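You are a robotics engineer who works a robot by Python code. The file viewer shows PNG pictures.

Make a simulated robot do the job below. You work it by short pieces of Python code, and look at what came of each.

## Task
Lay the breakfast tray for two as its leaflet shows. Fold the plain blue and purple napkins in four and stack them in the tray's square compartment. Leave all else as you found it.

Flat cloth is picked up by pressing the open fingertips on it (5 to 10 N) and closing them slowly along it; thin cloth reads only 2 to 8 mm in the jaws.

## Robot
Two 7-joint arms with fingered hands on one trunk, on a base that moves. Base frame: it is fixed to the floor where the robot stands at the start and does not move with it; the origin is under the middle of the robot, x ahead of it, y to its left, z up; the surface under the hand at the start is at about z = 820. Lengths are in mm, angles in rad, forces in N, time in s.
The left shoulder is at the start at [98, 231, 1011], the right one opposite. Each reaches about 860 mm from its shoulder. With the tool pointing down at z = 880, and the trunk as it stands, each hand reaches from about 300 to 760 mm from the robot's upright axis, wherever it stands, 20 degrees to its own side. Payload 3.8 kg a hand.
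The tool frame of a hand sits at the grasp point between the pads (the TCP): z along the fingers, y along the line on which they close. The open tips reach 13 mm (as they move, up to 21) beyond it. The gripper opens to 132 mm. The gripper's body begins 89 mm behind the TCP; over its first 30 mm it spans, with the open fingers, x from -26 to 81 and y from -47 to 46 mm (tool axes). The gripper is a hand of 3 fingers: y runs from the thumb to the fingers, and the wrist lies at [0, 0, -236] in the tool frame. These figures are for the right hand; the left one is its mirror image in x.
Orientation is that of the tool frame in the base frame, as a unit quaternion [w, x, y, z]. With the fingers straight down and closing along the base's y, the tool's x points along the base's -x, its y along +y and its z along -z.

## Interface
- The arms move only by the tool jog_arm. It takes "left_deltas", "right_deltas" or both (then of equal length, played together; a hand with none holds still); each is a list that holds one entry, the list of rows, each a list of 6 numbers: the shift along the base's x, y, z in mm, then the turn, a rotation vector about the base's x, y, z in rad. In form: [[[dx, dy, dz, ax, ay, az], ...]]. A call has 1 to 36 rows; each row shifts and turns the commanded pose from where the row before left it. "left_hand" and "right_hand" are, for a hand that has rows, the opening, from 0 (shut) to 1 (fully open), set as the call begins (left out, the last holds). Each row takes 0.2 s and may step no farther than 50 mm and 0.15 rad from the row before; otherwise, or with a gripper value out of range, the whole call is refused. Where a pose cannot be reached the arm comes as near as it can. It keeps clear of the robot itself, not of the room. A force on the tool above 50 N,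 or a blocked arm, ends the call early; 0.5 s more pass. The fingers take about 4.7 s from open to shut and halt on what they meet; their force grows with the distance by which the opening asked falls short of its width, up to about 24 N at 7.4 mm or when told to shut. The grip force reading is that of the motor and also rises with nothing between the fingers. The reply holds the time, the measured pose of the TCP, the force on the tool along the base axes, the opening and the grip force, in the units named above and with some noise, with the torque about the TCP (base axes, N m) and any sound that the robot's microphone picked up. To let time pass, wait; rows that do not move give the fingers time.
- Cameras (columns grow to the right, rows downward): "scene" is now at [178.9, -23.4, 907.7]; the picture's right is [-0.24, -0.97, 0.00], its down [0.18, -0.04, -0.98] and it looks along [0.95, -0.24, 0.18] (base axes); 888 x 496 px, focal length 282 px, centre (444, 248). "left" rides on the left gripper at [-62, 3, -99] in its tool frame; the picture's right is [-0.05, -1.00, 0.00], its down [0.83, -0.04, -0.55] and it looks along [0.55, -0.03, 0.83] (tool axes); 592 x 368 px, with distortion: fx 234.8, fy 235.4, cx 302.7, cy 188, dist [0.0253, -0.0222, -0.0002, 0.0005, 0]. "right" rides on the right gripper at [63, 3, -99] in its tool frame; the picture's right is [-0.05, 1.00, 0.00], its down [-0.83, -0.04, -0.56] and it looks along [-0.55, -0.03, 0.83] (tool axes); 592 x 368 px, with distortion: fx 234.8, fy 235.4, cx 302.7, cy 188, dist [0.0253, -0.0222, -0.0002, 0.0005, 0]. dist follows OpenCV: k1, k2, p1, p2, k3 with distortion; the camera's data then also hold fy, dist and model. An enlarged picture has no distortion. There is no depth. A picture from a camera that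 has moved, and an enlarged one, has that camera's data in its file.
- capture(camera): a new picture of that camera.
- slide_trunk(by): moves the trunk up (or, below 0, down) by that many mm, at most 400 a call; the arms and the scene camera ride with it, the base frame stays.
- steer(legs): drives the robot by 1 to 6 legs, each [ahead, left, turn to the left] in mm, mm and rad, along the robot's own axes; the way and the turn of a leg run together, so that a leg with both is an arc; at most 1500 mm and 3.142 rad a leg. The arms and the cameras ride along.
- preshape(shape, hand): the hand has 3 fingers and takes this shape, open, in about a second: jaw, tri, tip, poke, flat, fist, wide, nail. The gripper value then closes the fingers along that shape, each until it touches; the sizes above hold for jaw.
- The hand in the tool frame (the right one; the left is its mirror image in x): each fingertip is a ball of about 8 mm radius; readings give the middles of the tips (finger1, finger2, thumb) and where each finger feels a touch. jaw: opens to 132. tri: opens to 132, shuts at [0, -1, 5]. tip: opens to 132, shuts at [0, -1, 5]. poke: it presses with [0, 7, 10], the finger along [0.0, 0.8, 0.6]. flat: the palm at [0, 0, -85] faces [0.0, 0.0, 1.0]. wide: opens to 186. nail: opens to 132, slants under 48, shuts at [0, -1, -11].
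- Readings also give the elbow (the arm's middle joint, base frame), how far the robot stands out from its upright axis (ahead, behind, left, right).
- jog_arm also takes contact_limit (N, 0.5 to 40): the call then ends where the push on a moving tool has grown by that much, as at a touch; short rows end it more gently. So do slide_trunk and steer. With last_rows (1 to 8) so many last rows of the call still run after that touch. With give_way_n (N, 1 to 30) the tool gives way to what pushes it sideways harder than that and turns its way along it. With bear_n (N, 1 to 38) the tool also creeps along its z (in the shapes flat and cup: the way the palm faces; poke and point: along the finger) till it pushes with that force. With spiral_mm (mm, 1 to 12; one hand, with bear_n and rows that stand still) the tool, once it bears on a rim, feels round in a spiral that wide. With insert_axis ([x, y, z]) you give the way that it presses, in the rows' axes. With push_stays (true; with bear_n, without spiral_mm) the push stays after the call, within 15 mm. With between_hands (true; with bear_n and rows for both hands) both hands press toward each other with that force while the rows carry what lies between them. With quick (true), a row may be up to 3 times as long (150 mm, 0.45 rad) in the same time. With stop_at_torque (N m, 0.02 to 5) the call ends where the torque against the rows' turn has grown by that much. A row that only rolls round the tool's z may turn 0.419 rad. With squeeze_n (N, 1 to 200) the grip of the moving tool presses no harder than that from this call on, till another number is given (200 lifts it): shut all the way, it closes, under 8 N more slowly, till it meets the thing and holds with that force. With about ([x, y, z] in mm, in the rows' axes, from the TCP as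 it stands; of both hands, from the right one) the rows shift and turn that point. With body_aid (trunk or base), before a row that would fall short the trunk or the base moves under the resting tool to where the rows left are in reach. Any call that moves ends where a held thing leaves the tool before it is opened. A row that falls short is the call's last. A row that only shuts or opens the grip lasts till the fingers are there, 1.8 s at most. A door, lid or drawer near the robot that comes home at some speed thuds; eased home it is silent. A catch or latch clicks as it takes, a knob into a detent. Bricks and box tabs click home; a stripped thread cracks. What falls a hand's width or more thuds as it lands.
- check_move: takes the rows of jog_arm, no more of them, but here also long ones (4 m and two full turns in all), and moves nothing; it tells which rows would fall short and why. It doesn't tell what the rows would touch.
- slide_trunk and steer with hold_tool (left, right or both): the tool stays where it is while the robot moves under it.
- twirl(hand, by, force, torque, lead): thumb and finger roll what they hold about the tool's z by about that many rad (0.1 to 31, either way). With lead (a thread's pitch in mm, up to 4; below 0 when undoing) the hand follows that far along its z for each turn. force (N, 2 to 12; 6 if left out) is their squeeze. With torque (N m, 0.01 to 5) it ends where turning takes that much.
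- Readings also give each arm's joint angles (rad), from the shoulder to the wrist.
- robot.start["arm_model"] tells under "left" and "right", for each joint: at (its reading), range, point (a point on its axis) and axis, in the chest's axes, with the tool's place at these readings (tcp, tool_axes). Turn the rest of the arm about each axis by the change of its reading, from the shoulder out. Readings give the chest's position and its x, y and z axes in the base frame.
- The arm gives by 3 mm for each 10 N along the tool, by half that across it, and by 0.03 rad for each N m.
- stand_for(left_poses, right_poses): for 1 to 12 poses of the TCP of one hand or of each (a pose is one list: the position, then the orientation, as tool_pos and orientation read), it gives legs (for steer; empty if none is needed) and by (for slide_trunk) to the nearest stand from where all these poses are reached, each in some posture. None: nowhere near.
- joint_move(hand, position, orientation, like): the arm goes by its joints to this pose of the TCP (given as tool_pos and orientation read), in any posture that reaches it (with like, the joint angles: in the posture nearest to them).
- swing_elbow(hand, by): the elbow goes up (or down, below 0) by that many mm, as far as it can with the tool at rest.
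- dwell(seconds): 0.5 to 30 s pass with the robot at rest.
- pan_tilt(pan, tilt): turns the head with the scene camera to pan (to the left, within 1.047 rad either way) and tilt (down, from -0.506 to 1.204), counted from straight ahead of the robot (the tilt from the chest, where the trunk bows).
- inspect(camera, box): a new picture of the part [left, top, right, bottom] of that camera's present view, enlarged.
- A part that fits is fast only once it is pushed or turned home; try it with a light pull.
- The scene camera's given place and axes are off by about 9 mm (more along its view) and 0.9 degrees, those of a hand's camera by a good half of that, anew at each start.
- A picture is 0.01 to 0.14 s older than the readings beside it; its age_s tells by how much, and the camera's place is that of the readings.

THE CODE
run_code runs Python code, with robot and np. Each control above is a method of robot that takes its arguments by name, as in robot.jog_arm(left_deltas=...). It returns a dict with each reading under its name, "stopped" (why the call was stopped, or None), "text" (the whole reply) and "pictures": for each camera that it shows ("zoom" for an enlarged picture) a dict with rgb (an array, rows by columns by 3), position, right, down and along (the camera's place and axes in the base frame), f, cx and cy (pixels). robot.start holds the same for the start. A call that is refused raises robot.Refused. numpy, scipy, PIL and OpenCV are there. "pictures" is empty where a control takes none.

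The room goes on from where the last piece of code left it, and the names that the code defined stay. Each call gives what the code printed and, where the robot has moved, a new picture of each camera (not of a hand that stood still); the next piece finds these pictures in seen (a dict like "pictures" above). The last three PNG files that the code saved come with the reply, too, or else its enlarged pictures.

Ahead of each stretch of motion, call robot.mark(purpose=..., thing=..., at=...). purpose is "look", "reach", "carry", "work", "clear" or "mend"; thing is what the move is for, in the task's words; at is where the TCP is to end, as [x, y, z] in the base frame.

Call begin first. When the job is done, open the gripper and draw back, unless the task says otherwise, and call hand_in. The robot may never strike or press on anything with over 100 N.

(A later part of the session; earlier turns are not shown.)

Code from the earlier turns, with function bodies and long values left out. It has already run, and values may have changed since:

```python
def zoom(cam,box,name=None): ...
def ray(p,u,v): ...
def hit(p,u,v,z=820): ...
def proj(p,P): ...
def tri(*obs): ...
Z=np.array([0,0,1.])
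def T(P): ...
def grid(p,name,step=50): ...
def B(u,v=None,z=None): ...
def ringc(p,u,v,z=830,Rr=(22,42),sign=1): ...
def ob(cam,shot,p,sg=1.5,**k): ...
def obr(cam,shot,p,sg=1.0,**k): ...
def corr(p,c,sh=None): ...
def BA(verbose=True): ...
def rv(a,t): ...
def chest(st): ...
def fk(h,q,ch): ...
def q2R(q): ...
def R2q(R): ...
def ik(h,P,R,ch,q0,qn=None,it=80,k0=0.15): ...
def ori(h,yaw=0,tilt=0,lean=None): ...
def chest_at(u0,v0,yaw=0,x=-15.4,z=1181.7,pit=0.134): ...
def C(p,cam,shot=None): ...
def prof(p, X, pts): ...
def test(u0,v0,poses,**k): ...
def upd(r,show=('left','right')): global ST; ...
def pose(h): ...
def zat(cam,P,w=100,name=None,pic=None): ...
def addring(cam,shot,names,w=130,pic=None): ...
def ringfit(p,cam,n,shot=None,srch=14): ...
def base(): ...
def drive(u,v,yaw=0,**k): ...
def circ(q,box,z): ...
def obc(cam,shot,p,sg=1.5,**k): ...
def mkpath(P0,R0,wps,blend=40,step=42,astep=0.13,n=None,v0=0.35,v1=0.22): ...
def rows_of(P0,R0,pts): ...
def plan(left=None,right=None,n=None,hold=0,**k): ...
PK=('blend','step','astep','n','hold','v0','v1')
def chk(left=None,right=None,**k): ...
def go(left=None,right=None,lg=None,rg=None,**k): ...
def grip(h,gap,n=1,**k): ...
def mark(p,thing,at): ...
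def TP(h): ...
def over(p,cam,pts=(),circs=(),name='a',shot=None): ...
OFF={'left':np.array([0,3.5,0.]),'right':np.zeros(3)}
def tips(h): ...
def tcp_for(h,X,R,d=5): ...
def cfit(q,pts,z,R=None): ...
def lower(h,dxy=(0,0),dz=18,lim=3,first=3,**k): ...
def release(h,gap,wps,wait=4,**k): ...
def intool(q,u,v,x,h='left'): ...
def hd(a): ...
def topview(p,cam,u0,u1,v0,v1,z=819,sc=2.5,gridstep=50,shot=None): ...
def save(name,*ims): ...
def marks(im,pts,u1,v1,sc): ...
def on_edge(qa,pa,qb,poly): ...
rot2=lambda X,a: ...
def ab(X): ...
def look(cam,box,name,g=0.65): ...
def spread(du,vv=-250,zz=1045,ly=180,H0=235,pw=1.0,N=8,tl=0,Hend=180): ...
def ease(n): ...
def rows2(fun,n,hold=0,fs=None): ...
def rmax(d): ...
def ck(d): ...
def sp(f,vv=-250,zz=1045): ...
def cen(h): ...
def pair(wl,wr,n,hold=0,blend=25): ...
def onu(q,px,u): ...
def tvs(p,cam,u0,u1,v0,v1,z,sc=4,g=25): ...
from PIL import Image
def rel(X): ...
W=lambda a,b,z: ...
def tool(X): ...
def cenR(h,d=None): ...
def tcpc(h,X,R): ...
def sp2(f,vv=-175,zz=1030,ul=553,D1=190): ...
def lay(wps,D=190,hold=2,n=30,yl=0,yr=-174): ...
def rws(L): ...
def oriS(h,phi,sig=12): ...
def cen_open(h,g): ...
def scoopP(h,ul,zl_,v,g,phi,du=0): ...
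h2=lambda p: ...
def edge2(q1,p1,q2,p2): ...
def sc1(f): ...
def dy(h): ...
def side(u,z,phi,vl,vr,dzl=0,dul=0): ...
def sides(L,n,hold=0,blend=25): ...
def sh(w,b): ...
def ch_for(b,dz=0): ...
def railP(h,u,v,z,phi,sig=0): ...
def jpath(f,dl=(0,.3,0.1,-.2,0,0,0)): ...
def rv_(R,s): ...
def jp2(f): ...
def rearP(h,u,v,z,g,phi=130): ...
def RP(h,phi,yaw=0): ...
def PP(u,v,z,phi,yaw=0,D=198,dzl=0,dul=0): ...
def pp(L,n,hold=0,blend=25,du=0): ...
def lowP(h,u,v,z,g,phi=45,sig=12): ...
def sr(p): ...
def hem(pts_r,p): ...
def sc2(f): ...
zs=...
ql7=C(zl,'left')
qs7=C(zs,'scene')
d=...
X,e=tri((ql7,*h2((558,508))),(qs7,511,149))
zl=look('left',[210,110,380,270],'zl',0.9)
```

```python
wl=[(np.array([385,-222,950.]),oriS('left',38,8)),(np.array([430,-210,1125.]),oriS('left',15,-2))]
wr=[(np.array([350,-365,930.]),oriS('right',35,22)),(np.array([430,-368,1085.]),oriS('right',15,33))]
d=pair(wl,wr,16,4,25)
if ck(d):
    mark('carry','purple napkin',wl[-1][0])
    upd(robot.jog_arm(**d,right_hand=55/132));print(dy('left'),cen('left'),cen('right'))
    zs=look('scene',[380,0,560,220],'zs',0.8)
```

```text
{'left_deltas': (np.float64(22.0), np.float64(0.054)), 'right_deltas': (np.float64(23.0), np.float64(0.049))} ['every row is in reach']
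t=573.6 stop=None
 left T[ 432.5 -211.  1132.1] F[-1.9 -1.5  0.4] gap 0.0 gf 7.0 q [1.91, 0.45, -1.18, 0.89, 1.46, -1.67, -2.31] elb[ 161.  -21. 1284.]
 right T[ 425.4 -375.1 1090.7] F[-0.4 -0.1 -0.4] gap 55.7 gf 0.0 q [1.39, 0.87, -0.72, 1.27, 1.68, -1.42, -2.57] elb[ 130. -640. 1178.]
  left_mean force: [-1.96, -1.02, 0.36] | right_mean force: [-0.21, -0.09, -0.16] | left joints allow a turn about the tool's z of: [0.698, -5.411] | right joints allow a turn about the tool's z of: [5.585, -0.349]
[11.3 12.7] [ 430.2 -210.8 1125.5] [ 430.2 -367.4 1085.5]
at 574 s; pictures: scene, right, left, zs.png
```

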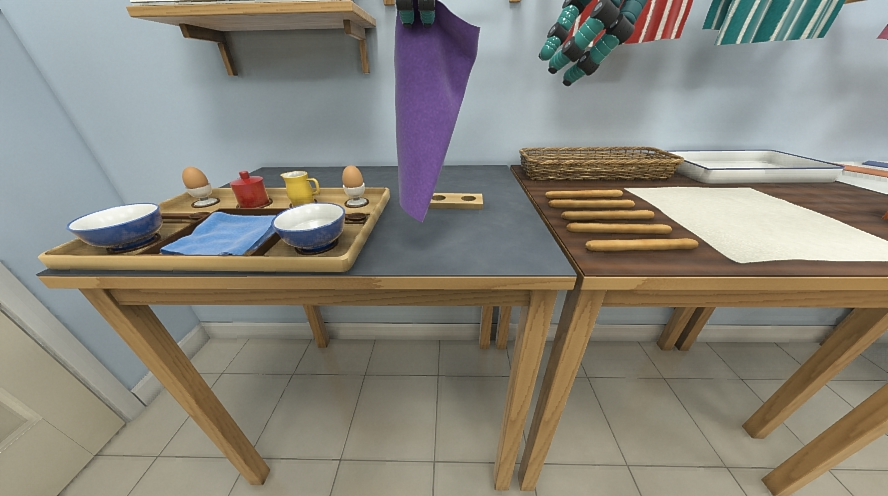

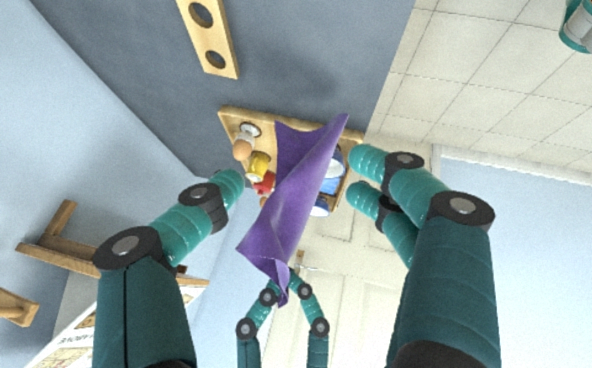

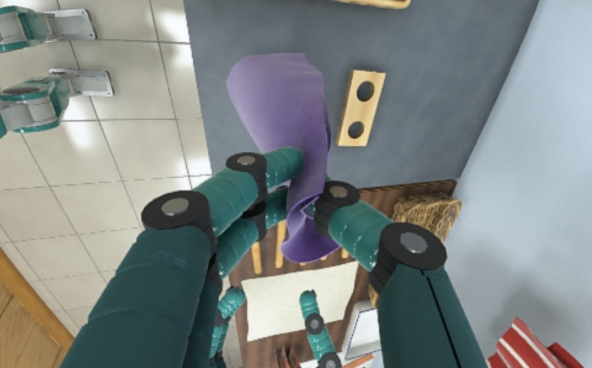

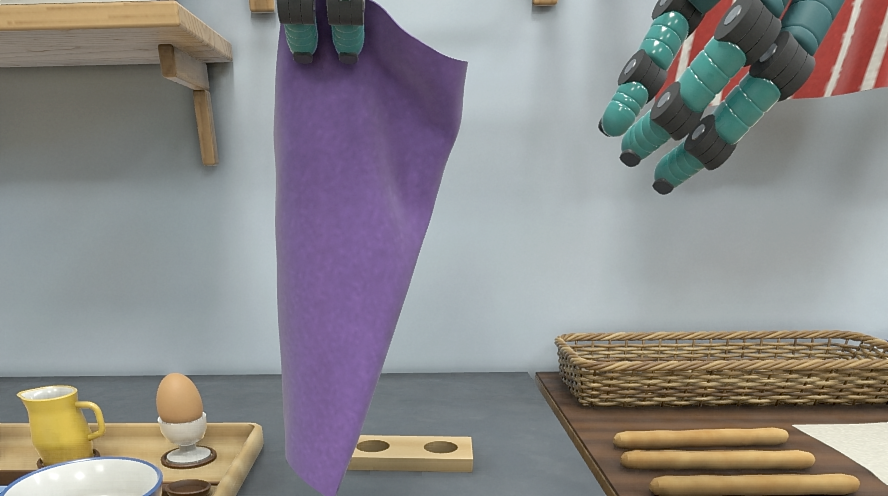

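```python
zr=look('right',[200,190,350,320],'zr',0.8);zl=look('left',[240,160,380,280],'zl',0.8);zr2=look('right',[220,95,380,270],'zr2',0.8)
```

```text
at 575 s; pictures: zr.png, zl.png, zr2.png
```

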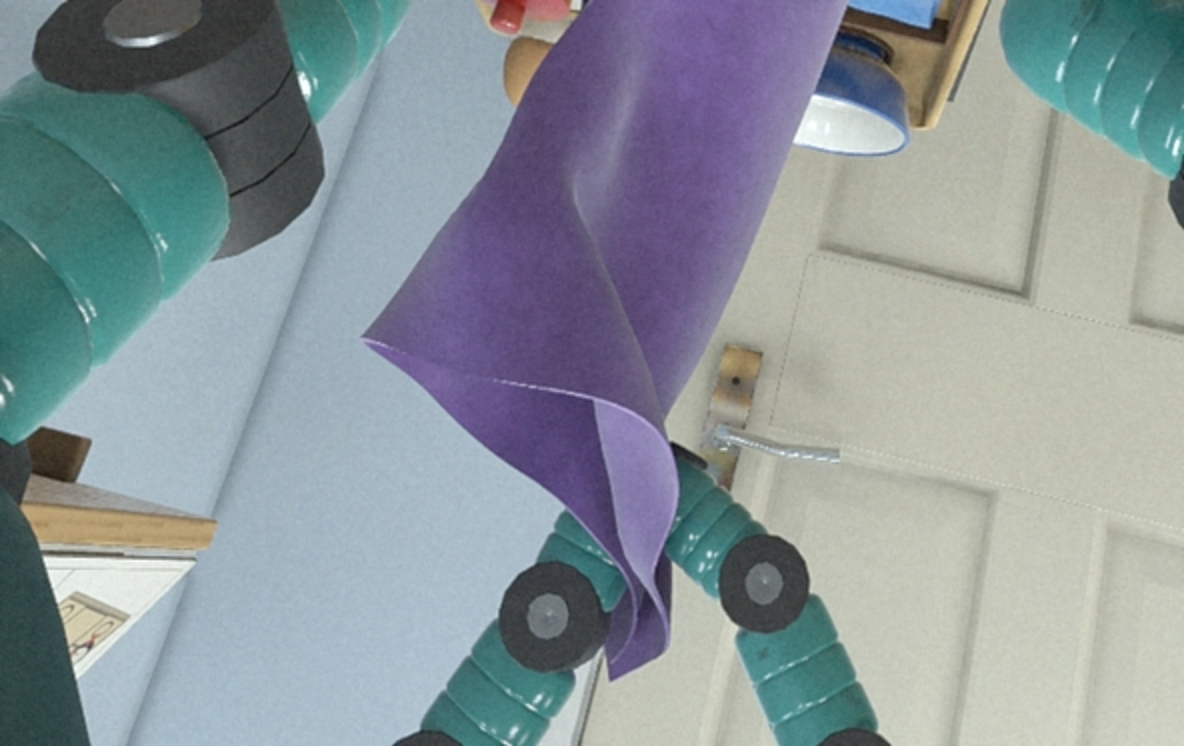

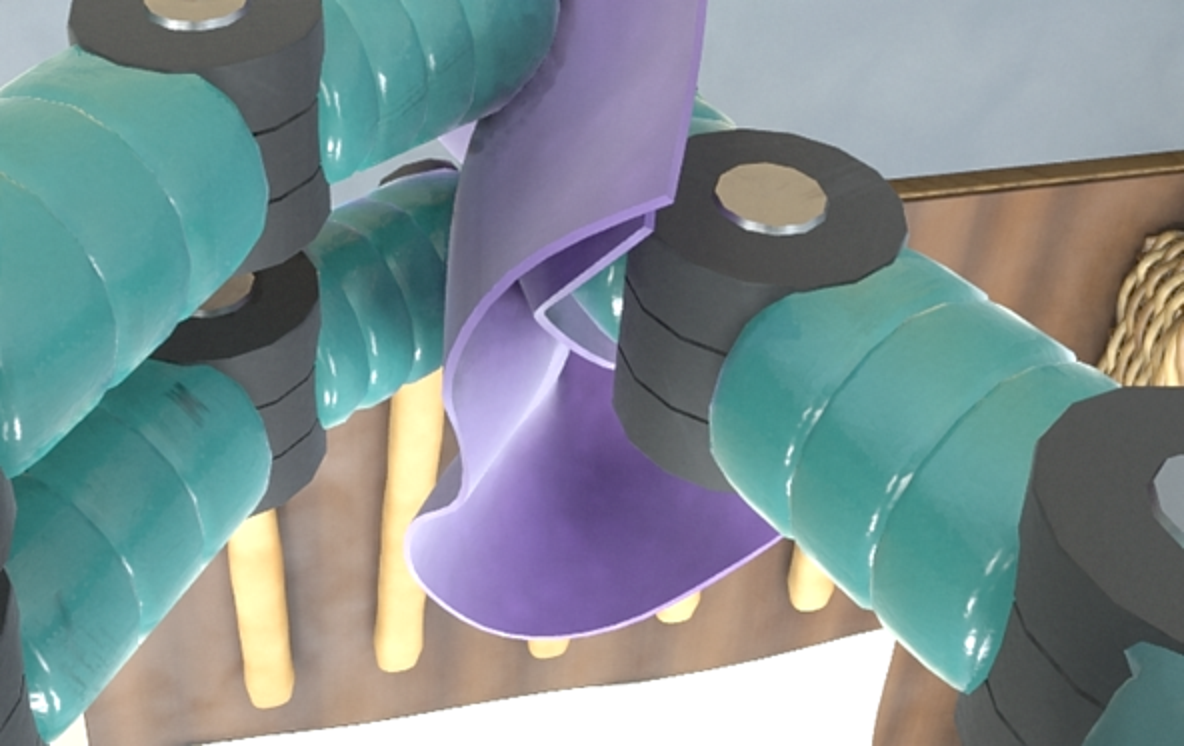

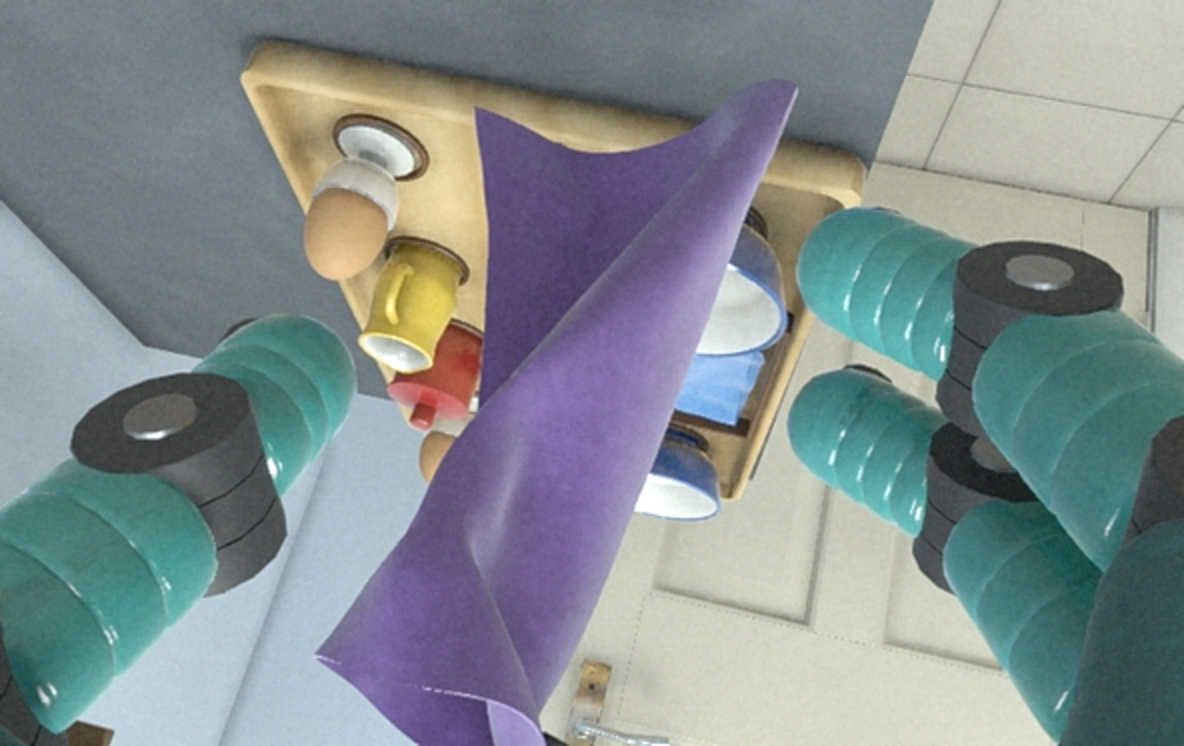

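```python
qs=C(zs,'scene');qr=C(zr,'right');ql=C(zl,'left')
print('pred',proj(qs,tips('right')),proj(qs,tips('left')))
X,e=tri((qs,467,62),(qr,*h2((365,340))));print('tip',T(X),e);TIP=T(X)
print('left tips in right cam',proj(qr,tips('left'))*2)
def match(qa,pa,qb,pts):
    o,d=ray(qa,*pa);best=None
    for a,b in zip(pts[:-1],pts[1:]):
        for t in np.linspace(0,1,31):
            o2,d2=ray(qb,*(np.array(a)*(1-t)+np.array(b)*t));n=np.cross(d,d2);e=abs((o2-o)@n)/np.linalg.norm(n);s=np.cross(o2-o,d2)@n/(n@n)
            if best is None or e<best[0]: best=(e,T(o+d*s))
    return best[1].round(1),round(best[0],1)
lowR=[h2(p) for p in[(365,340),(450,372),(600,400),(655,430),(678,480),(665,545)]]
for p in[(467,62),(440,53),(410,35),(385,12)]: print('front hem',match(qs,p,qr,lowR))
for p in[(365,340),(470,435),(560,500),(610,560),(635,615)]:
    o,d=ray(qr,*h2(p));o=T(o);d=T(d);print(p,[(o+d*(v-o[1])/d[1]).round().tolist() for v in(-290,-270,-250,-230)])
```

```text
pred [[669.7 159.8]
 [635.2 126.9]
 [617.2 107.4]] [[305.3  37.3]
 [353.2  35.7]
 [330.2  29.8]]
tip [ 476.4 -283.1 1119.9] [1.5, 1.5]
left tips in right cam [[726.5 473.1]
 [728.3 467.1]
 [664.3 479.2]]
front hem (array([ 476.6, -283.3, 1118.4]), np.float64(3.0))
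front hem (array([ 468.7, -267.6, 1121.7]), np.float64(0.0))
front hem (array([ 433.2, -250.7, 1124.4]), np.float64(0.1))
front hem (array([ 430.6, -238.4, 1133.1]), np.float64(0.1))
(365, 340) [[474.0, -290.0, 1122.0], [481.0, -270.0, 1120.0], [487.0, -250.0, 1119.0], [494.0, -230.0, 1118.0]]
(470, 435) [[456.0, -290.0, 1131.0], [460.0, -270.0, 1130.0], [465.0, -250.0, 1130.0], [470.0, -230.0, 1129.0]]
(560, 500) [[441.0, -290.0, 1136.0], [444.0, -270.0, 1136.0], [448.0, -250.0, 1136.0], [451.0, -230.0, 1136.0]]
(610, 560) [[433.0, -290.0, 1141.0], [435.0, -270.0, 1142.0], [437.0, -250.0, 1143.0], [440.0, -230.0, 1143.0]]
(635, 615) [[428.0, -290.0, 1147.0], [430.0, -270.0, 1148.0], [431.0, -250.0, 1149.0], [433.0, -230.0, 1150.0]]
at 575 s; pictures: none, as the robot has not moved
```

```python
import inspect as _i
print(cen('left'),cen('right'),dy('left'),base())
```

```text
[ 430.2 -210.8 1125.5] [ 430.2 -367.4 1085.5] [11.3 12.7] (np.float64(-179.01006198591975), np.float64(-246.50983288257927), np.float64(0.004110107523223161))
at 575 s; pictures: none, as the robot has not moved
```

```python
for c in ['scene','right','left']:
    p=robot.capture(camera=c)['pictures'][c]
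    im=Image.fromarray(p['rgb'])
    if c!='scene': im=im.resize((1184,736),Image.BICUBIC)
    else: im=im.resize((1332,744),Image.BICUBIC)
    im.save(c+'_now.png')
print(OFF,TIP)
for h in ['left','right']:
    P,R=pose(h);print(h,T(P),[T(R[:,k]) for k in range(3)],T(tips(h)))
```

```text
{'left': array([0. , 3.5, 0. ]), 'right': array([-3.2, -2.8,  5. ])} [ 476.4 -283.1 1119.9]
left [ 432.5 -211.  1132.1] [array([ 0., -1., -0.]), array([-1. , -0. , -0.3]), array([ 0.3,  0. , -1. ])] [[ 425.3 -199.2 1123.4]
 [ 423.9 -222.8 1123.3]
 [ 435.8 -210.7 1127.6]]
right [ 425.4 -375.1 1090.7] [array([ 0.1, -0.8, -0.5]), array([-1. , -0. , -0.3]), array([ 0.2,  0.5, -0.8])] [[ 396.4 -377.4 1068.9]
 [ 393.3 -357.2 1082.4]
 [ 465.5 -367.5 1095.3]]
at 575 s; pictures: scene_now.png, right_now.png, left_now.png
```

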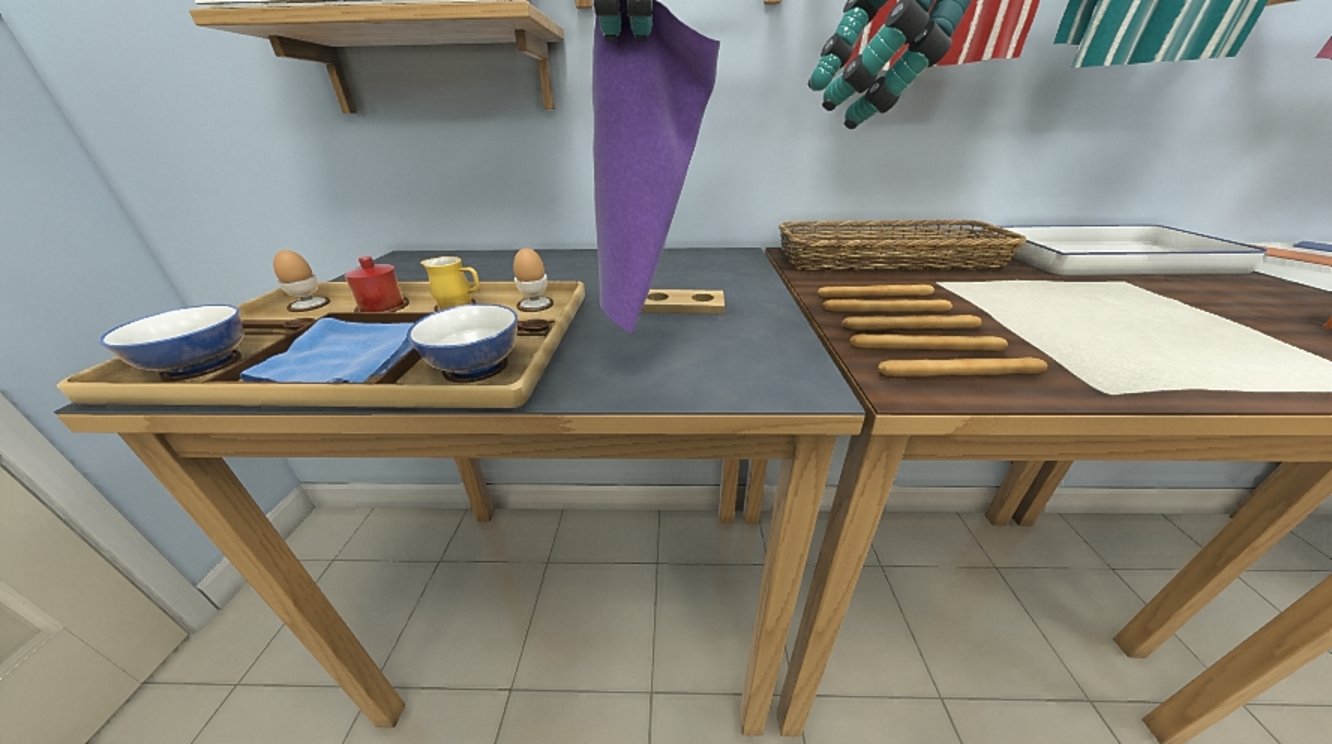

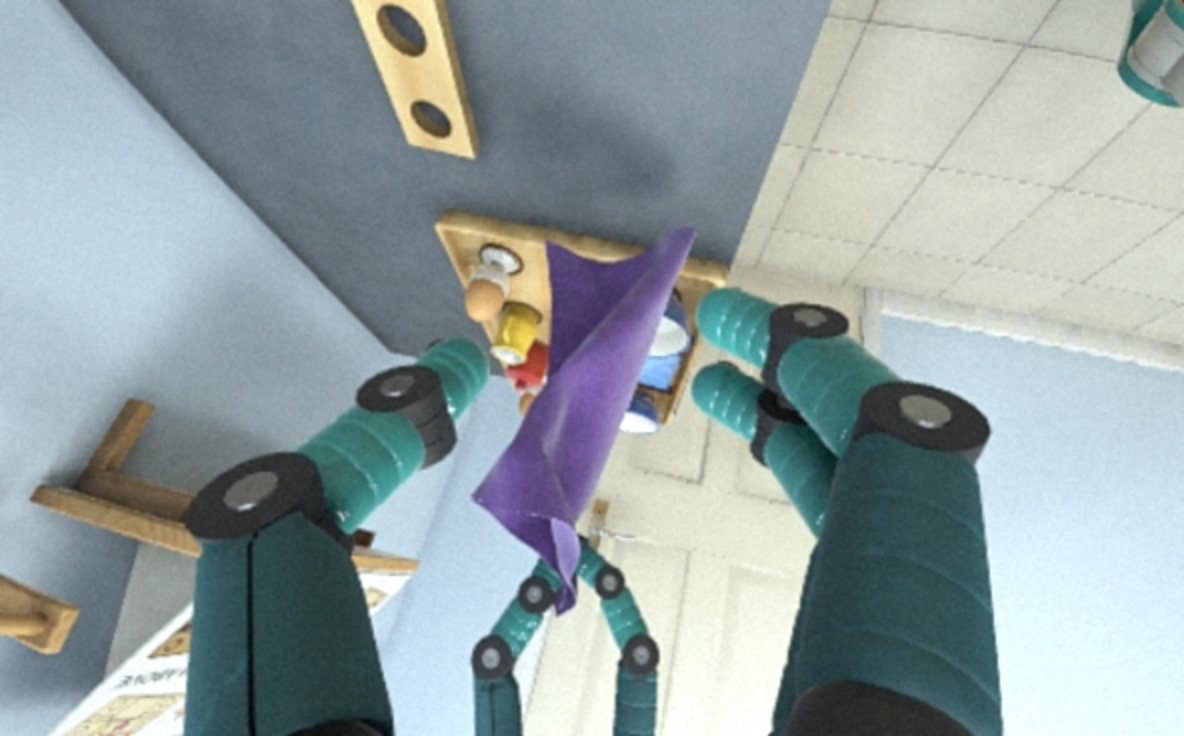

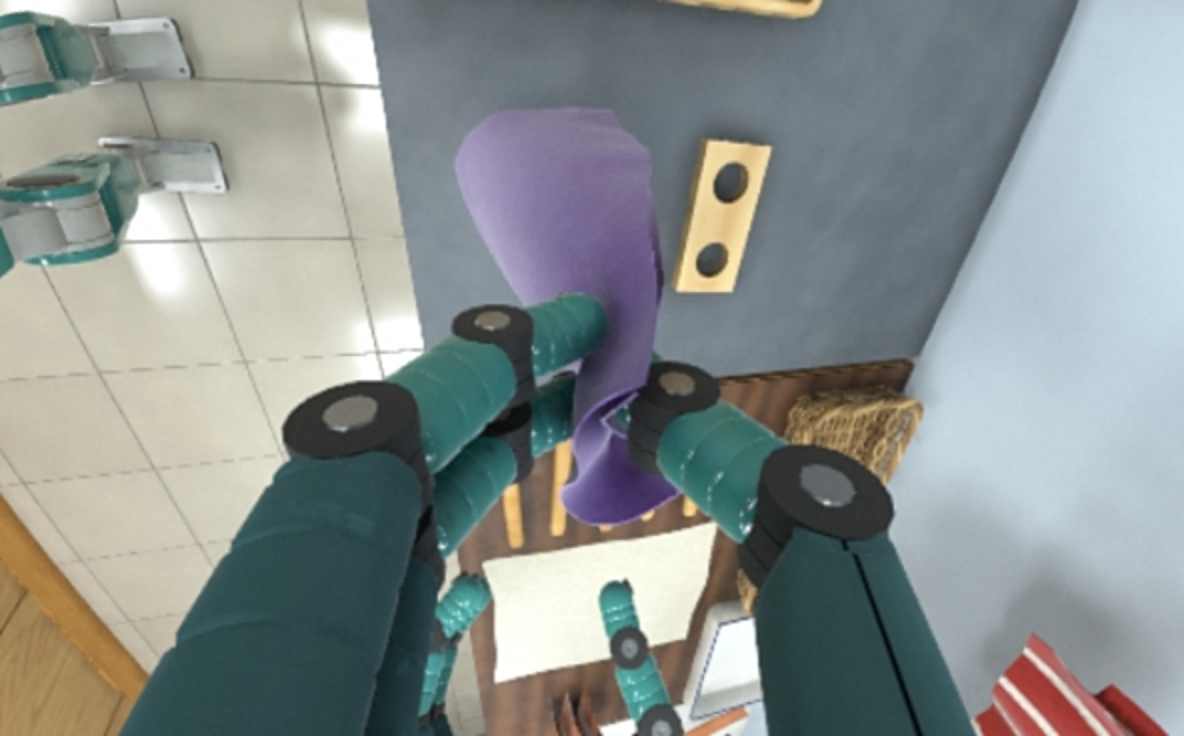

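```python
zr=look('right',[215,195,335,315],'zr')
zs=look('scene',[380,0,520,90],'zs')
zl=look('left',[250,170,380,290],'zl')
print(zr['rgb'].shape,zs['rgb'].shape,zl['rgb'].shape)
```

```text
(373, 592, 3) (496, 888, 3) (373, 592, 3)
at 575 s; pictures: zr.png, zs.png, zl.png
```

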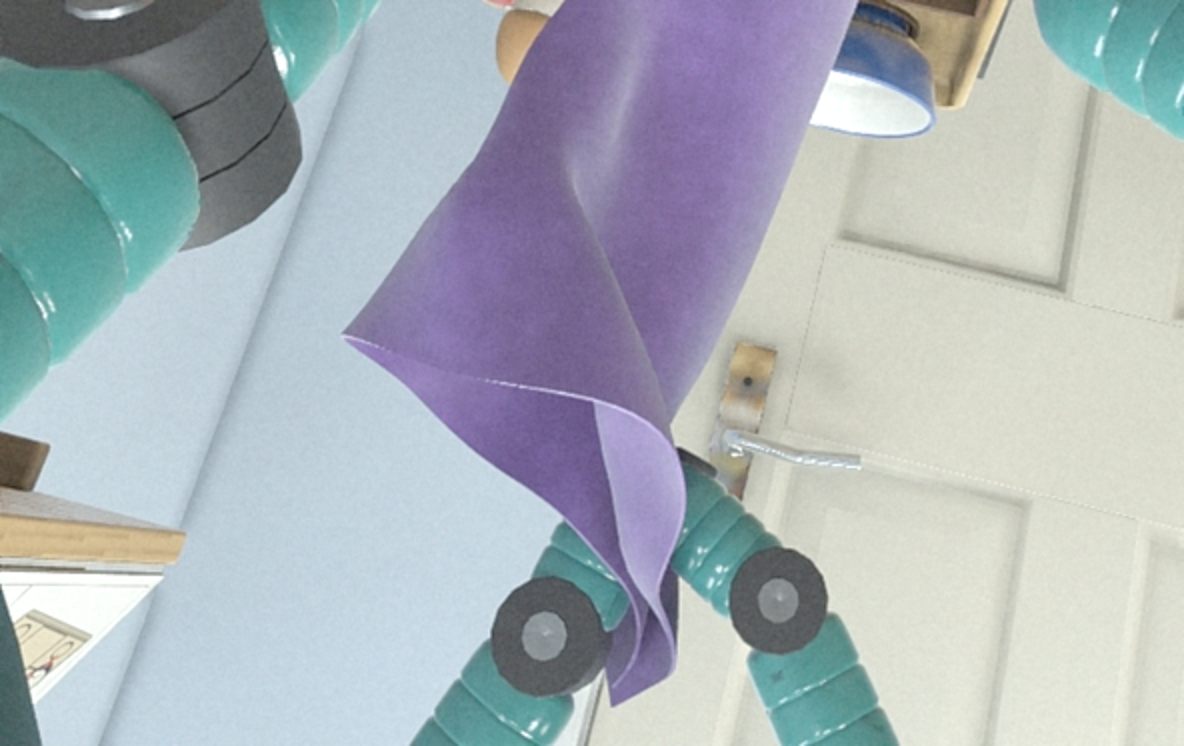

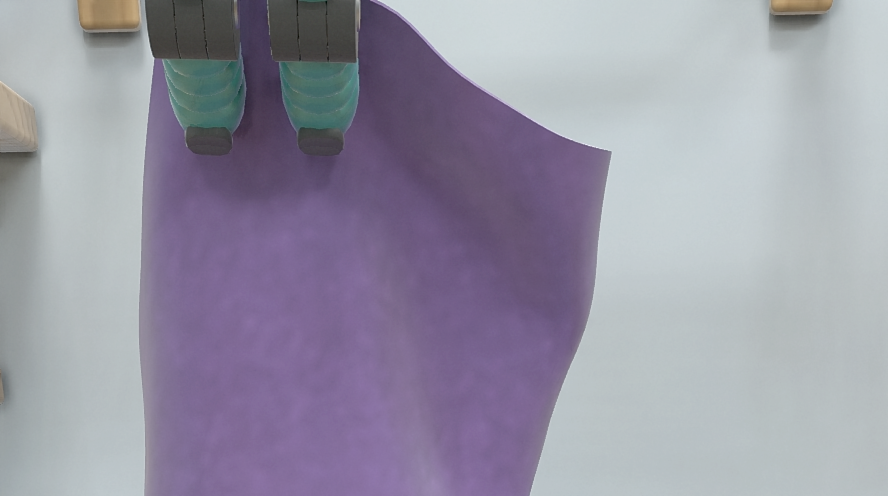

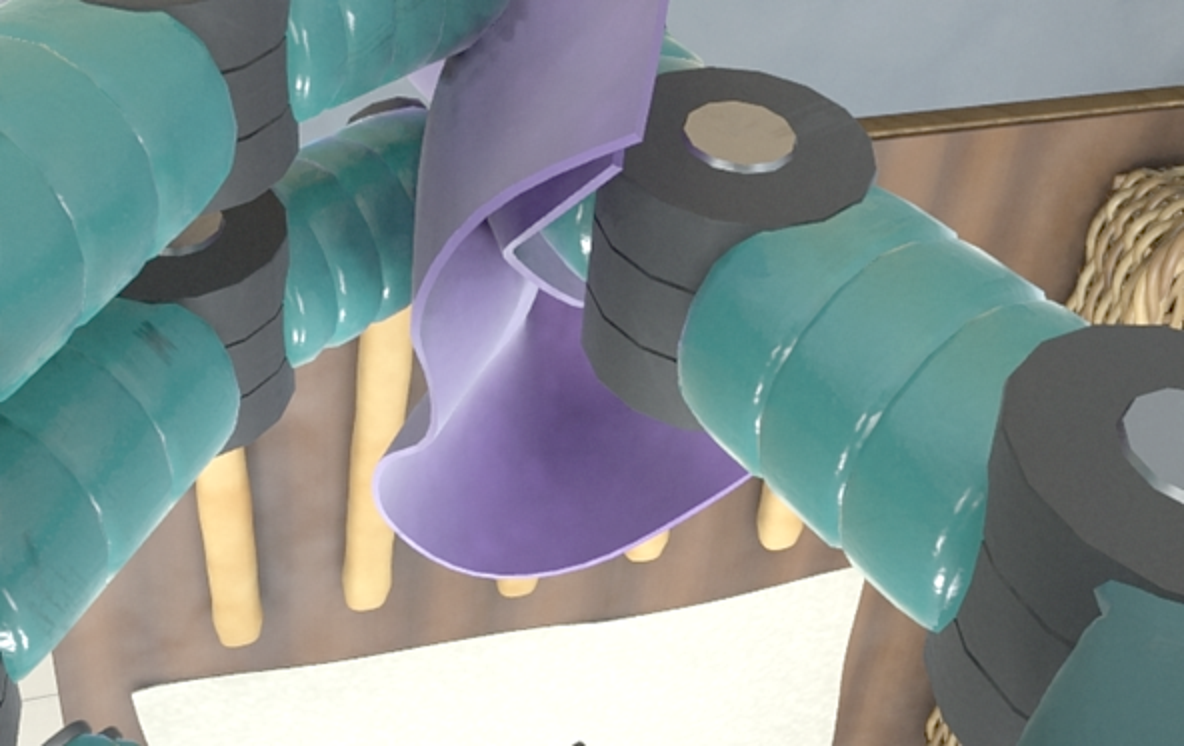

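```python
pr=C(zr,'right');ps=C(zs,'scene')
def curve_match(pa,pt,pb,poly):
    poly=np.array(poly,float);best=None
    for i in range(len(poly)-1):
        for t in np.linspace(0,1,41):
            q=poly[i]*(1-t)+poly[i+1]*t
            X,e=tri((pa,*pt),(pb,*q))
            o1,d1=ray(pa,*pt);o2,d2=ray(pb,*q);n=np.cross(d1,d2);ee=abs((o2-o1)@n)/np.linalg.norm(n)
            if best is None or ee<best[0]: best=(ee,T(X),q)
    return best
X,e=tri((pr,*h2((344,335))),(ps,611,152));print('tip',T(X),e)
fold_r=[h2(p) for p in [(344,335),(380,290),(430,215),(475,160),(510,85),(563,0)]]
for p in [(604,200),(598,250),(592,300),(575,350),(553,405)]:
    print('fold',p,curve_match(ps,p,pr,fold_r))
near_r=[h2(p) for p in [(344,335),(420,365),(490,382),(560,392),(620,408),(660,430),(683,480),(680,540),(660,590)]]
far_r=[h2(p) for p in [(344,335),(400,382),(450,435),(500,472),(550,505),(600,555),(635,605)]]
for p in [(570,140),(530,118),(490,93),(450,63),(420,33),(390,8)]:
    print(p,'near',curve_match(ps,p,pr,near_r)[:2],'far',curve_match(ps,p,pr,far_r)[:2])
```

```text
tip [ 476.7 -283.3 1119.8] [1.4, 1.4]
fold (604, 200) (np.float64(0.10000082184420603), array([ 472.6, -281.9, 1109.2]), array([201.2, 128.1]))
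fold (598, 250) (np.float64(0.06741209998493086), array([ 469.8, -280.7, 1099.6]), array([222.9,  97.9]))
fold (592, 300) (np.float64(0.10972459291160644), array([ 467.1, -279.6, 1089.8]), array([243.2,  67.8]))
fold (575, 350) (np.float64(0.10443195960858911), array([ 466.9, -275.9, 1080.1]), array([256.3,  40.4]))
fold (553, 405) (np.float64(0.15412307389481172), array([ 465.7, -271. , 1069. ]), array([273.6,  12.7]))
(570, 140) near (np.float64(0.021555290057540123), array([ 477.5, -274. , 1120.9])) far (np.float64(0.024761470627767106), array([ 478.5, -274.1, 1121. ]))
(530, 118) near (np.float64(0.0080001128452715), array([ 443.3, -263.2, 1120.4])) far (np.float64(0.012873398667732143), array([ 472.5, -264.5, 1124.4]))
(490, 93) near (np.float64(0.06088372058348511), array([ 433.6, -254.5, 1123.3])) far (np.float64(0.023926628120624932), array([ 467.5, -255.3, 1128.2]))
(450, 63) near (np.float64(0.0842042671968671), array([ 430.7, -246.4, 1127.7])) far (np.float64(0.0184797322825468), array([ 459.3, -246.5, 1132.2]))
(420, 33) near (np.float64(0.05749951870964377), array([ 430.2, -240.4, 1132.4])) far (np.float64(0.05161932635326082), array([ 449.9, -240.2, 1135.7]))
(390, 8) near (np.float64(0.049221278972939216), array([ 430.2, -234.5, 1136.3])) far (np.float64(0.030829245495217025), array([ 444.7, -234.1, 1139. ]))
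at 575 s; pictures: none, as the robot has not moved
```

```python
pl=C(zl,'left')
for p in [(750,478),(680,520),(600,560),(510,577),(430,555),(380,500),(385,460)]:
    print(p,curve_match(pl,h2(p),pr,near_r))
def Ry(h,yaw,phi,sig): return rv(Z,np.radians(yaw))@oriS(h,phi,sig)
for yaw in [15,25,35]:
  for phi in [0,10]:
    R=Ry('right',yaw,phi,28)
    X=np.array([462,-270,1106.])
    t=robot.check_move(**plan(None,[(tcp_for('right',X,R),R)]))['text'] if False else None
    print(yaw,phi,[T(R[:,k]).round(2) for k in range(3)])
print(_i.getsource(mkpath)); print(PK)
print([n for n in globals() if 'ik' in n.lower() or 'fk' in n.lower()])
```

```text
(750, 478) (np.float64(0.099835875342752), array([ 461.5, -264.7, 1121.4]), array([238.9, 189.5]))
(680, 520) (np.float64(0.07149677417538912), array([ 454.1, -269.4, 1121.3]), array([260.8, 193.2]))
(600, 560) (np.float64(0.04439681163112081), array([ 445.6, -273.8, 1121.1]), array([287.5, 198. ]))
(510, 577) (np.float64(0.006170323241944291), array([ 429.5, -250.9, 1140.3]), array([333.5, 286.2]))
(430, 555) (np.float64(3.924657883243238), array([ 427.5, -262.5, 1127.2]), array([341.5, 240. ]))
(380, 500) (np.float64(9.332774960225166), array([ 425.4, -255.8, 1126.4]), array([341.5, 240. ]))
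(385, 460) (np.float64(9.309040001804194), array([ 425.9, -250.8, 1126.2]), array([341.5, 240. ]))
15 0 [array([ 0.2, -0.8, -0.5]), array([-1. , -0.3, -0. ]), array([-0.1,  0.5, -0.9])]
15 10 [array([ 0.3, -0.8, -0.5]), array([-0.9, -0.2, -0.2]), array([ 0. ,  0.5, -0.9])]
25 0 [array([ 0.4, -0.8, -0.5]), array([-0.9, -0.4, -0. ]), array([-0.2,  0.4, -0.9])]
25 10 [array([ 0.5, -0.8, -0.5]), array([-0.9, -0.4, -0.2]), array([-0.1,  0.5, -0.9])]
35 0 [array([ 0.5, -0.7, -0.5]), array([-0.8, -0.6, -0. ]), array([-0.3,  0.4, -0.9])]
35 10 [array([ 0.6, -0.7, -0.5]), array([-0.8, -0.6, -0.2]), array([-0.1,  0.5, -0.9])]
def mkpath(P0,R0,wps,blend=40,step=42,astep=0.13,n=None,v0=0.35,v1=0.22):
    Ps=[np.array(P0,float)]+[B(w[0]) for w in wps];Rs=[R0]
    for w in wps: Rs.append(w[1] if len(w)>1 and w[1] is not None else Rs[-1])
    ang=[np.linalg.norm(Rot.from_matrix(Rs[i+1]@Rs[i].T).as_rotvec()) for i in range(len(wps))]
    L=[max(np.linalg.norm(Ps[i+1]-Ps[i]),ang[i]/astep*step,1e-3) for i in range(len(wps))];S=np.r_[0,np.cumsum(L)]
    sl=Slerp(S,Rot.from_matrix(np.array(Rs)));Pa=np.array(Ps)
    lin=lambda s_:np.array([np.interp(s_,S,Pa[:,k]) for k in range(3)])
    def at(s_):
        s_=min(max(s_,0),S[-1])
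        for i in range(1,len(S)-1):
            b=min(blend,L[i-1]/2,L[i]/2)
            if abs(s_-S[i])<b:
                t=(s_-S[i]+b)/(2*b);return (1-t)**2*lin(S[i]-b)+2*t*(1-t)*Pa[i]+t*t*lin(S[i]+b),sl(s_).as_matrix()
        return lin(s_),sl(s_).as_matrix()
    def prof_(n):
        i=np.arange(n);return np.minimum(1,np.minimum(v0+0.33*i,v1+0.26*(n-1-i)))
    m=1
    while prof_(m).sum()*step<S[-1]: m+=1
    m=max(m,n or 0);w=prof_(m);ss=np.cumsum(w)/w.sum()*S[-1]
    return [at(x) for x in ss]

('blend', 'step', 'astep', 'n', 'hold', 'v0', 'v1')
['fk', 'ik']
at 575 s; pictures: none, as the robot has not moved
```

```python
RG=Ry('right',25,5,26)
e=T(RG[:,0]);nn=-T(RG[:,1]);print(e,nn)
G=np.array([459.5,-268,1104.])
pre=G+48*np.array([0.42,-0.91,0])+[0,0,-4]
W=[(tcp_for('right',pre,RG),RG),(tcp_for('right',G+10*np.array([0.42,-0.91,0]),RG),RG)]
t=chk(None,W,n=9)
if 'every row' in t:
    mark('reach','purple napkin',W[-1][0])
    go(right=W,n=9,hold=1)
    print(cen('right'))
    zr=look('right',[225,130,385,290],'zr');zs=look('scene',[380,0,560,110],'zs');zl=look('left',[250,170,380,310],'zl')
```

```text
[ 0.4 -0.8 -0.4] [0.9 0.4 0.1]
9 rows: right hand would fall short: row 5, 6 (row 5: joint 7 at its end (1 is at the shoulder); short by 15.0 mm and 0.087 rad; no clear posture reaches the last pose from here; it does with the base 100.0 mm ahead and 0.0 to the left; it does with the tool turned by [0.105, -0.454, -0.227] rad about the base axes; with body_aid the robot looks for a place from which the rows are in reach)
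right fingertips at the last pose, as now bent (base frame): [[351.0, -403.0, 1098.0], [346.0, -382.0, 1109.0], [419.0, -378.0, 1111.0]]
at 575 s; pictures: scene
```

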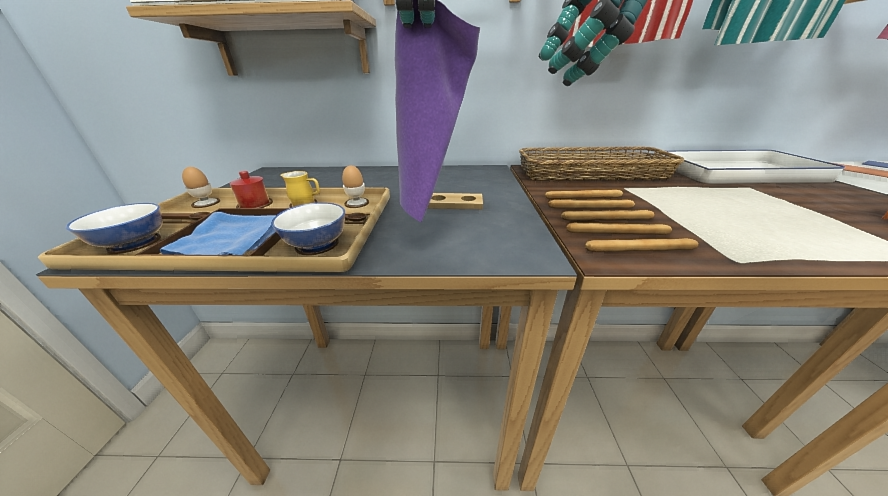

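```python
Lc=cen('left')
for yl,yr,phr in [(-25,0,12),(-20,5,12),(-15,10,12),(-25,0,5)]:
    RL=Ry('left',yl,15,-2);Rz=rv(Z,np.radians(yl))
    G2=Lc+Rz@(G-Lc);RR=Ry('right',yr,phr,26)
    print(yl,yr,G2.round(1))
    t=robot.check_move(**plan([(tcp_for('left',Lc,RL),RL)],[(tcp_for('right',G2,RR),RR)],n=8))['text'];print([l[:200] for l in t.split('\n') if 'fingertips' not in l])
```

```text
-25 0 [ 432.6 -275.  1104. ]
['every row is in reach']
-20 5 [ 438.2 -274.6 1104. ]
['every row is in reach']
-15 10 [ 443.7 -273.6 1104. ]
['every row is in reach']
-25 0 [ 432.6 -275.  1104. ]
['every row is in reach']
at 575 s; pictures: scene
```

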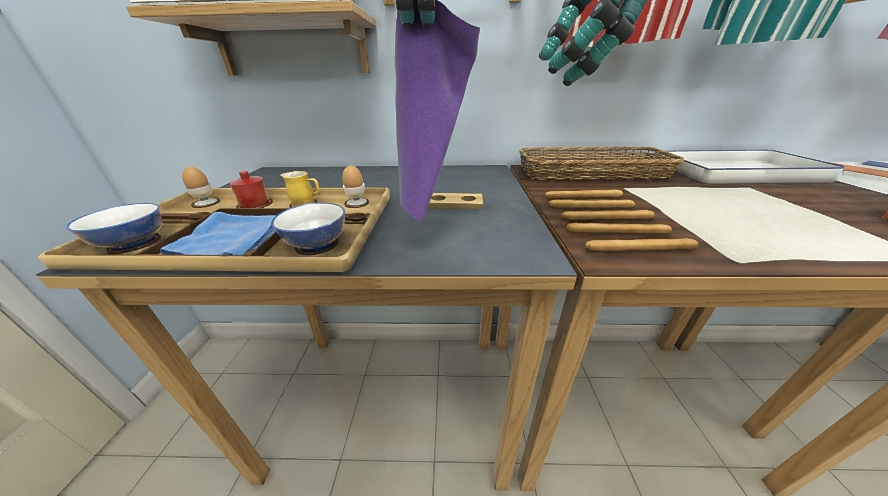

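```python
yl,yr=-20,5
RL=Ry('left',yl,15,-2);Rz=rv(Z,np.radians(yl));G2=Lc+Rz@(G-Lc);RR=Ry('right',yr,10,26)
e=rv(Z,np.radians(yr))@np.array([0,-1,0.])
pre=G2+32*e+[0,0,-2]
d=pair([(Lc,RL)],[(pre,RR)],9,hold=2)
if ck(d):
    mark('reach','purple napkin',tcp_for('right',pre,RR))
    upd(robot.jog_arm(**d))
    print(cen('left'),cen('right'),dy('left'))
    zr=look('right',[215,130,375,290],'zr');zs=look('scene',[380,0,560,110],'zs');zl=look('left',[250,170,380,310],'zl')
```

```text
{'left_deltas': (np.float64(0.0), np.float64(0.054)), 'right_deltas': (np.float64(10.0), np.float64(0.024))} ['every row is in reach']
t=577.7 stop=None
 left T[ 432.4 -211.  1132.2] F[-1.3 -1.7  0.7] gap 0.0 gf 6.7 q [1.87, 0.5, -1.13, 0.94, 1.49, -1.63, -2.66] elb[ 163.   -1. 1278.]
 right T[ 437.3 -314.1 1108.4] F[-0.3 -0.6  0.1] gap 55.7 gf 0.0 q [1.61, 0.65, -0.82, 0.98, 1.63, -1.56, -2.6] elb[ 164. -558. 1216.]
  left_mean force: [-1.86, -1.13, 0.39] | right_mean force: [-0.41, -0.3, 0.37] | left joints allow a turn about the tool's z of: [0.349, -5.585] | right joints allow a turn about the tool's z of: [5.585, -0.349]
[ 430.1 -210.1 1125.1] [ 441.2 -306.9 1101.9] [10.7 12.1]
at 578 s; pictures: scene, right, left, zr.png, zs.png, zl.png
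```

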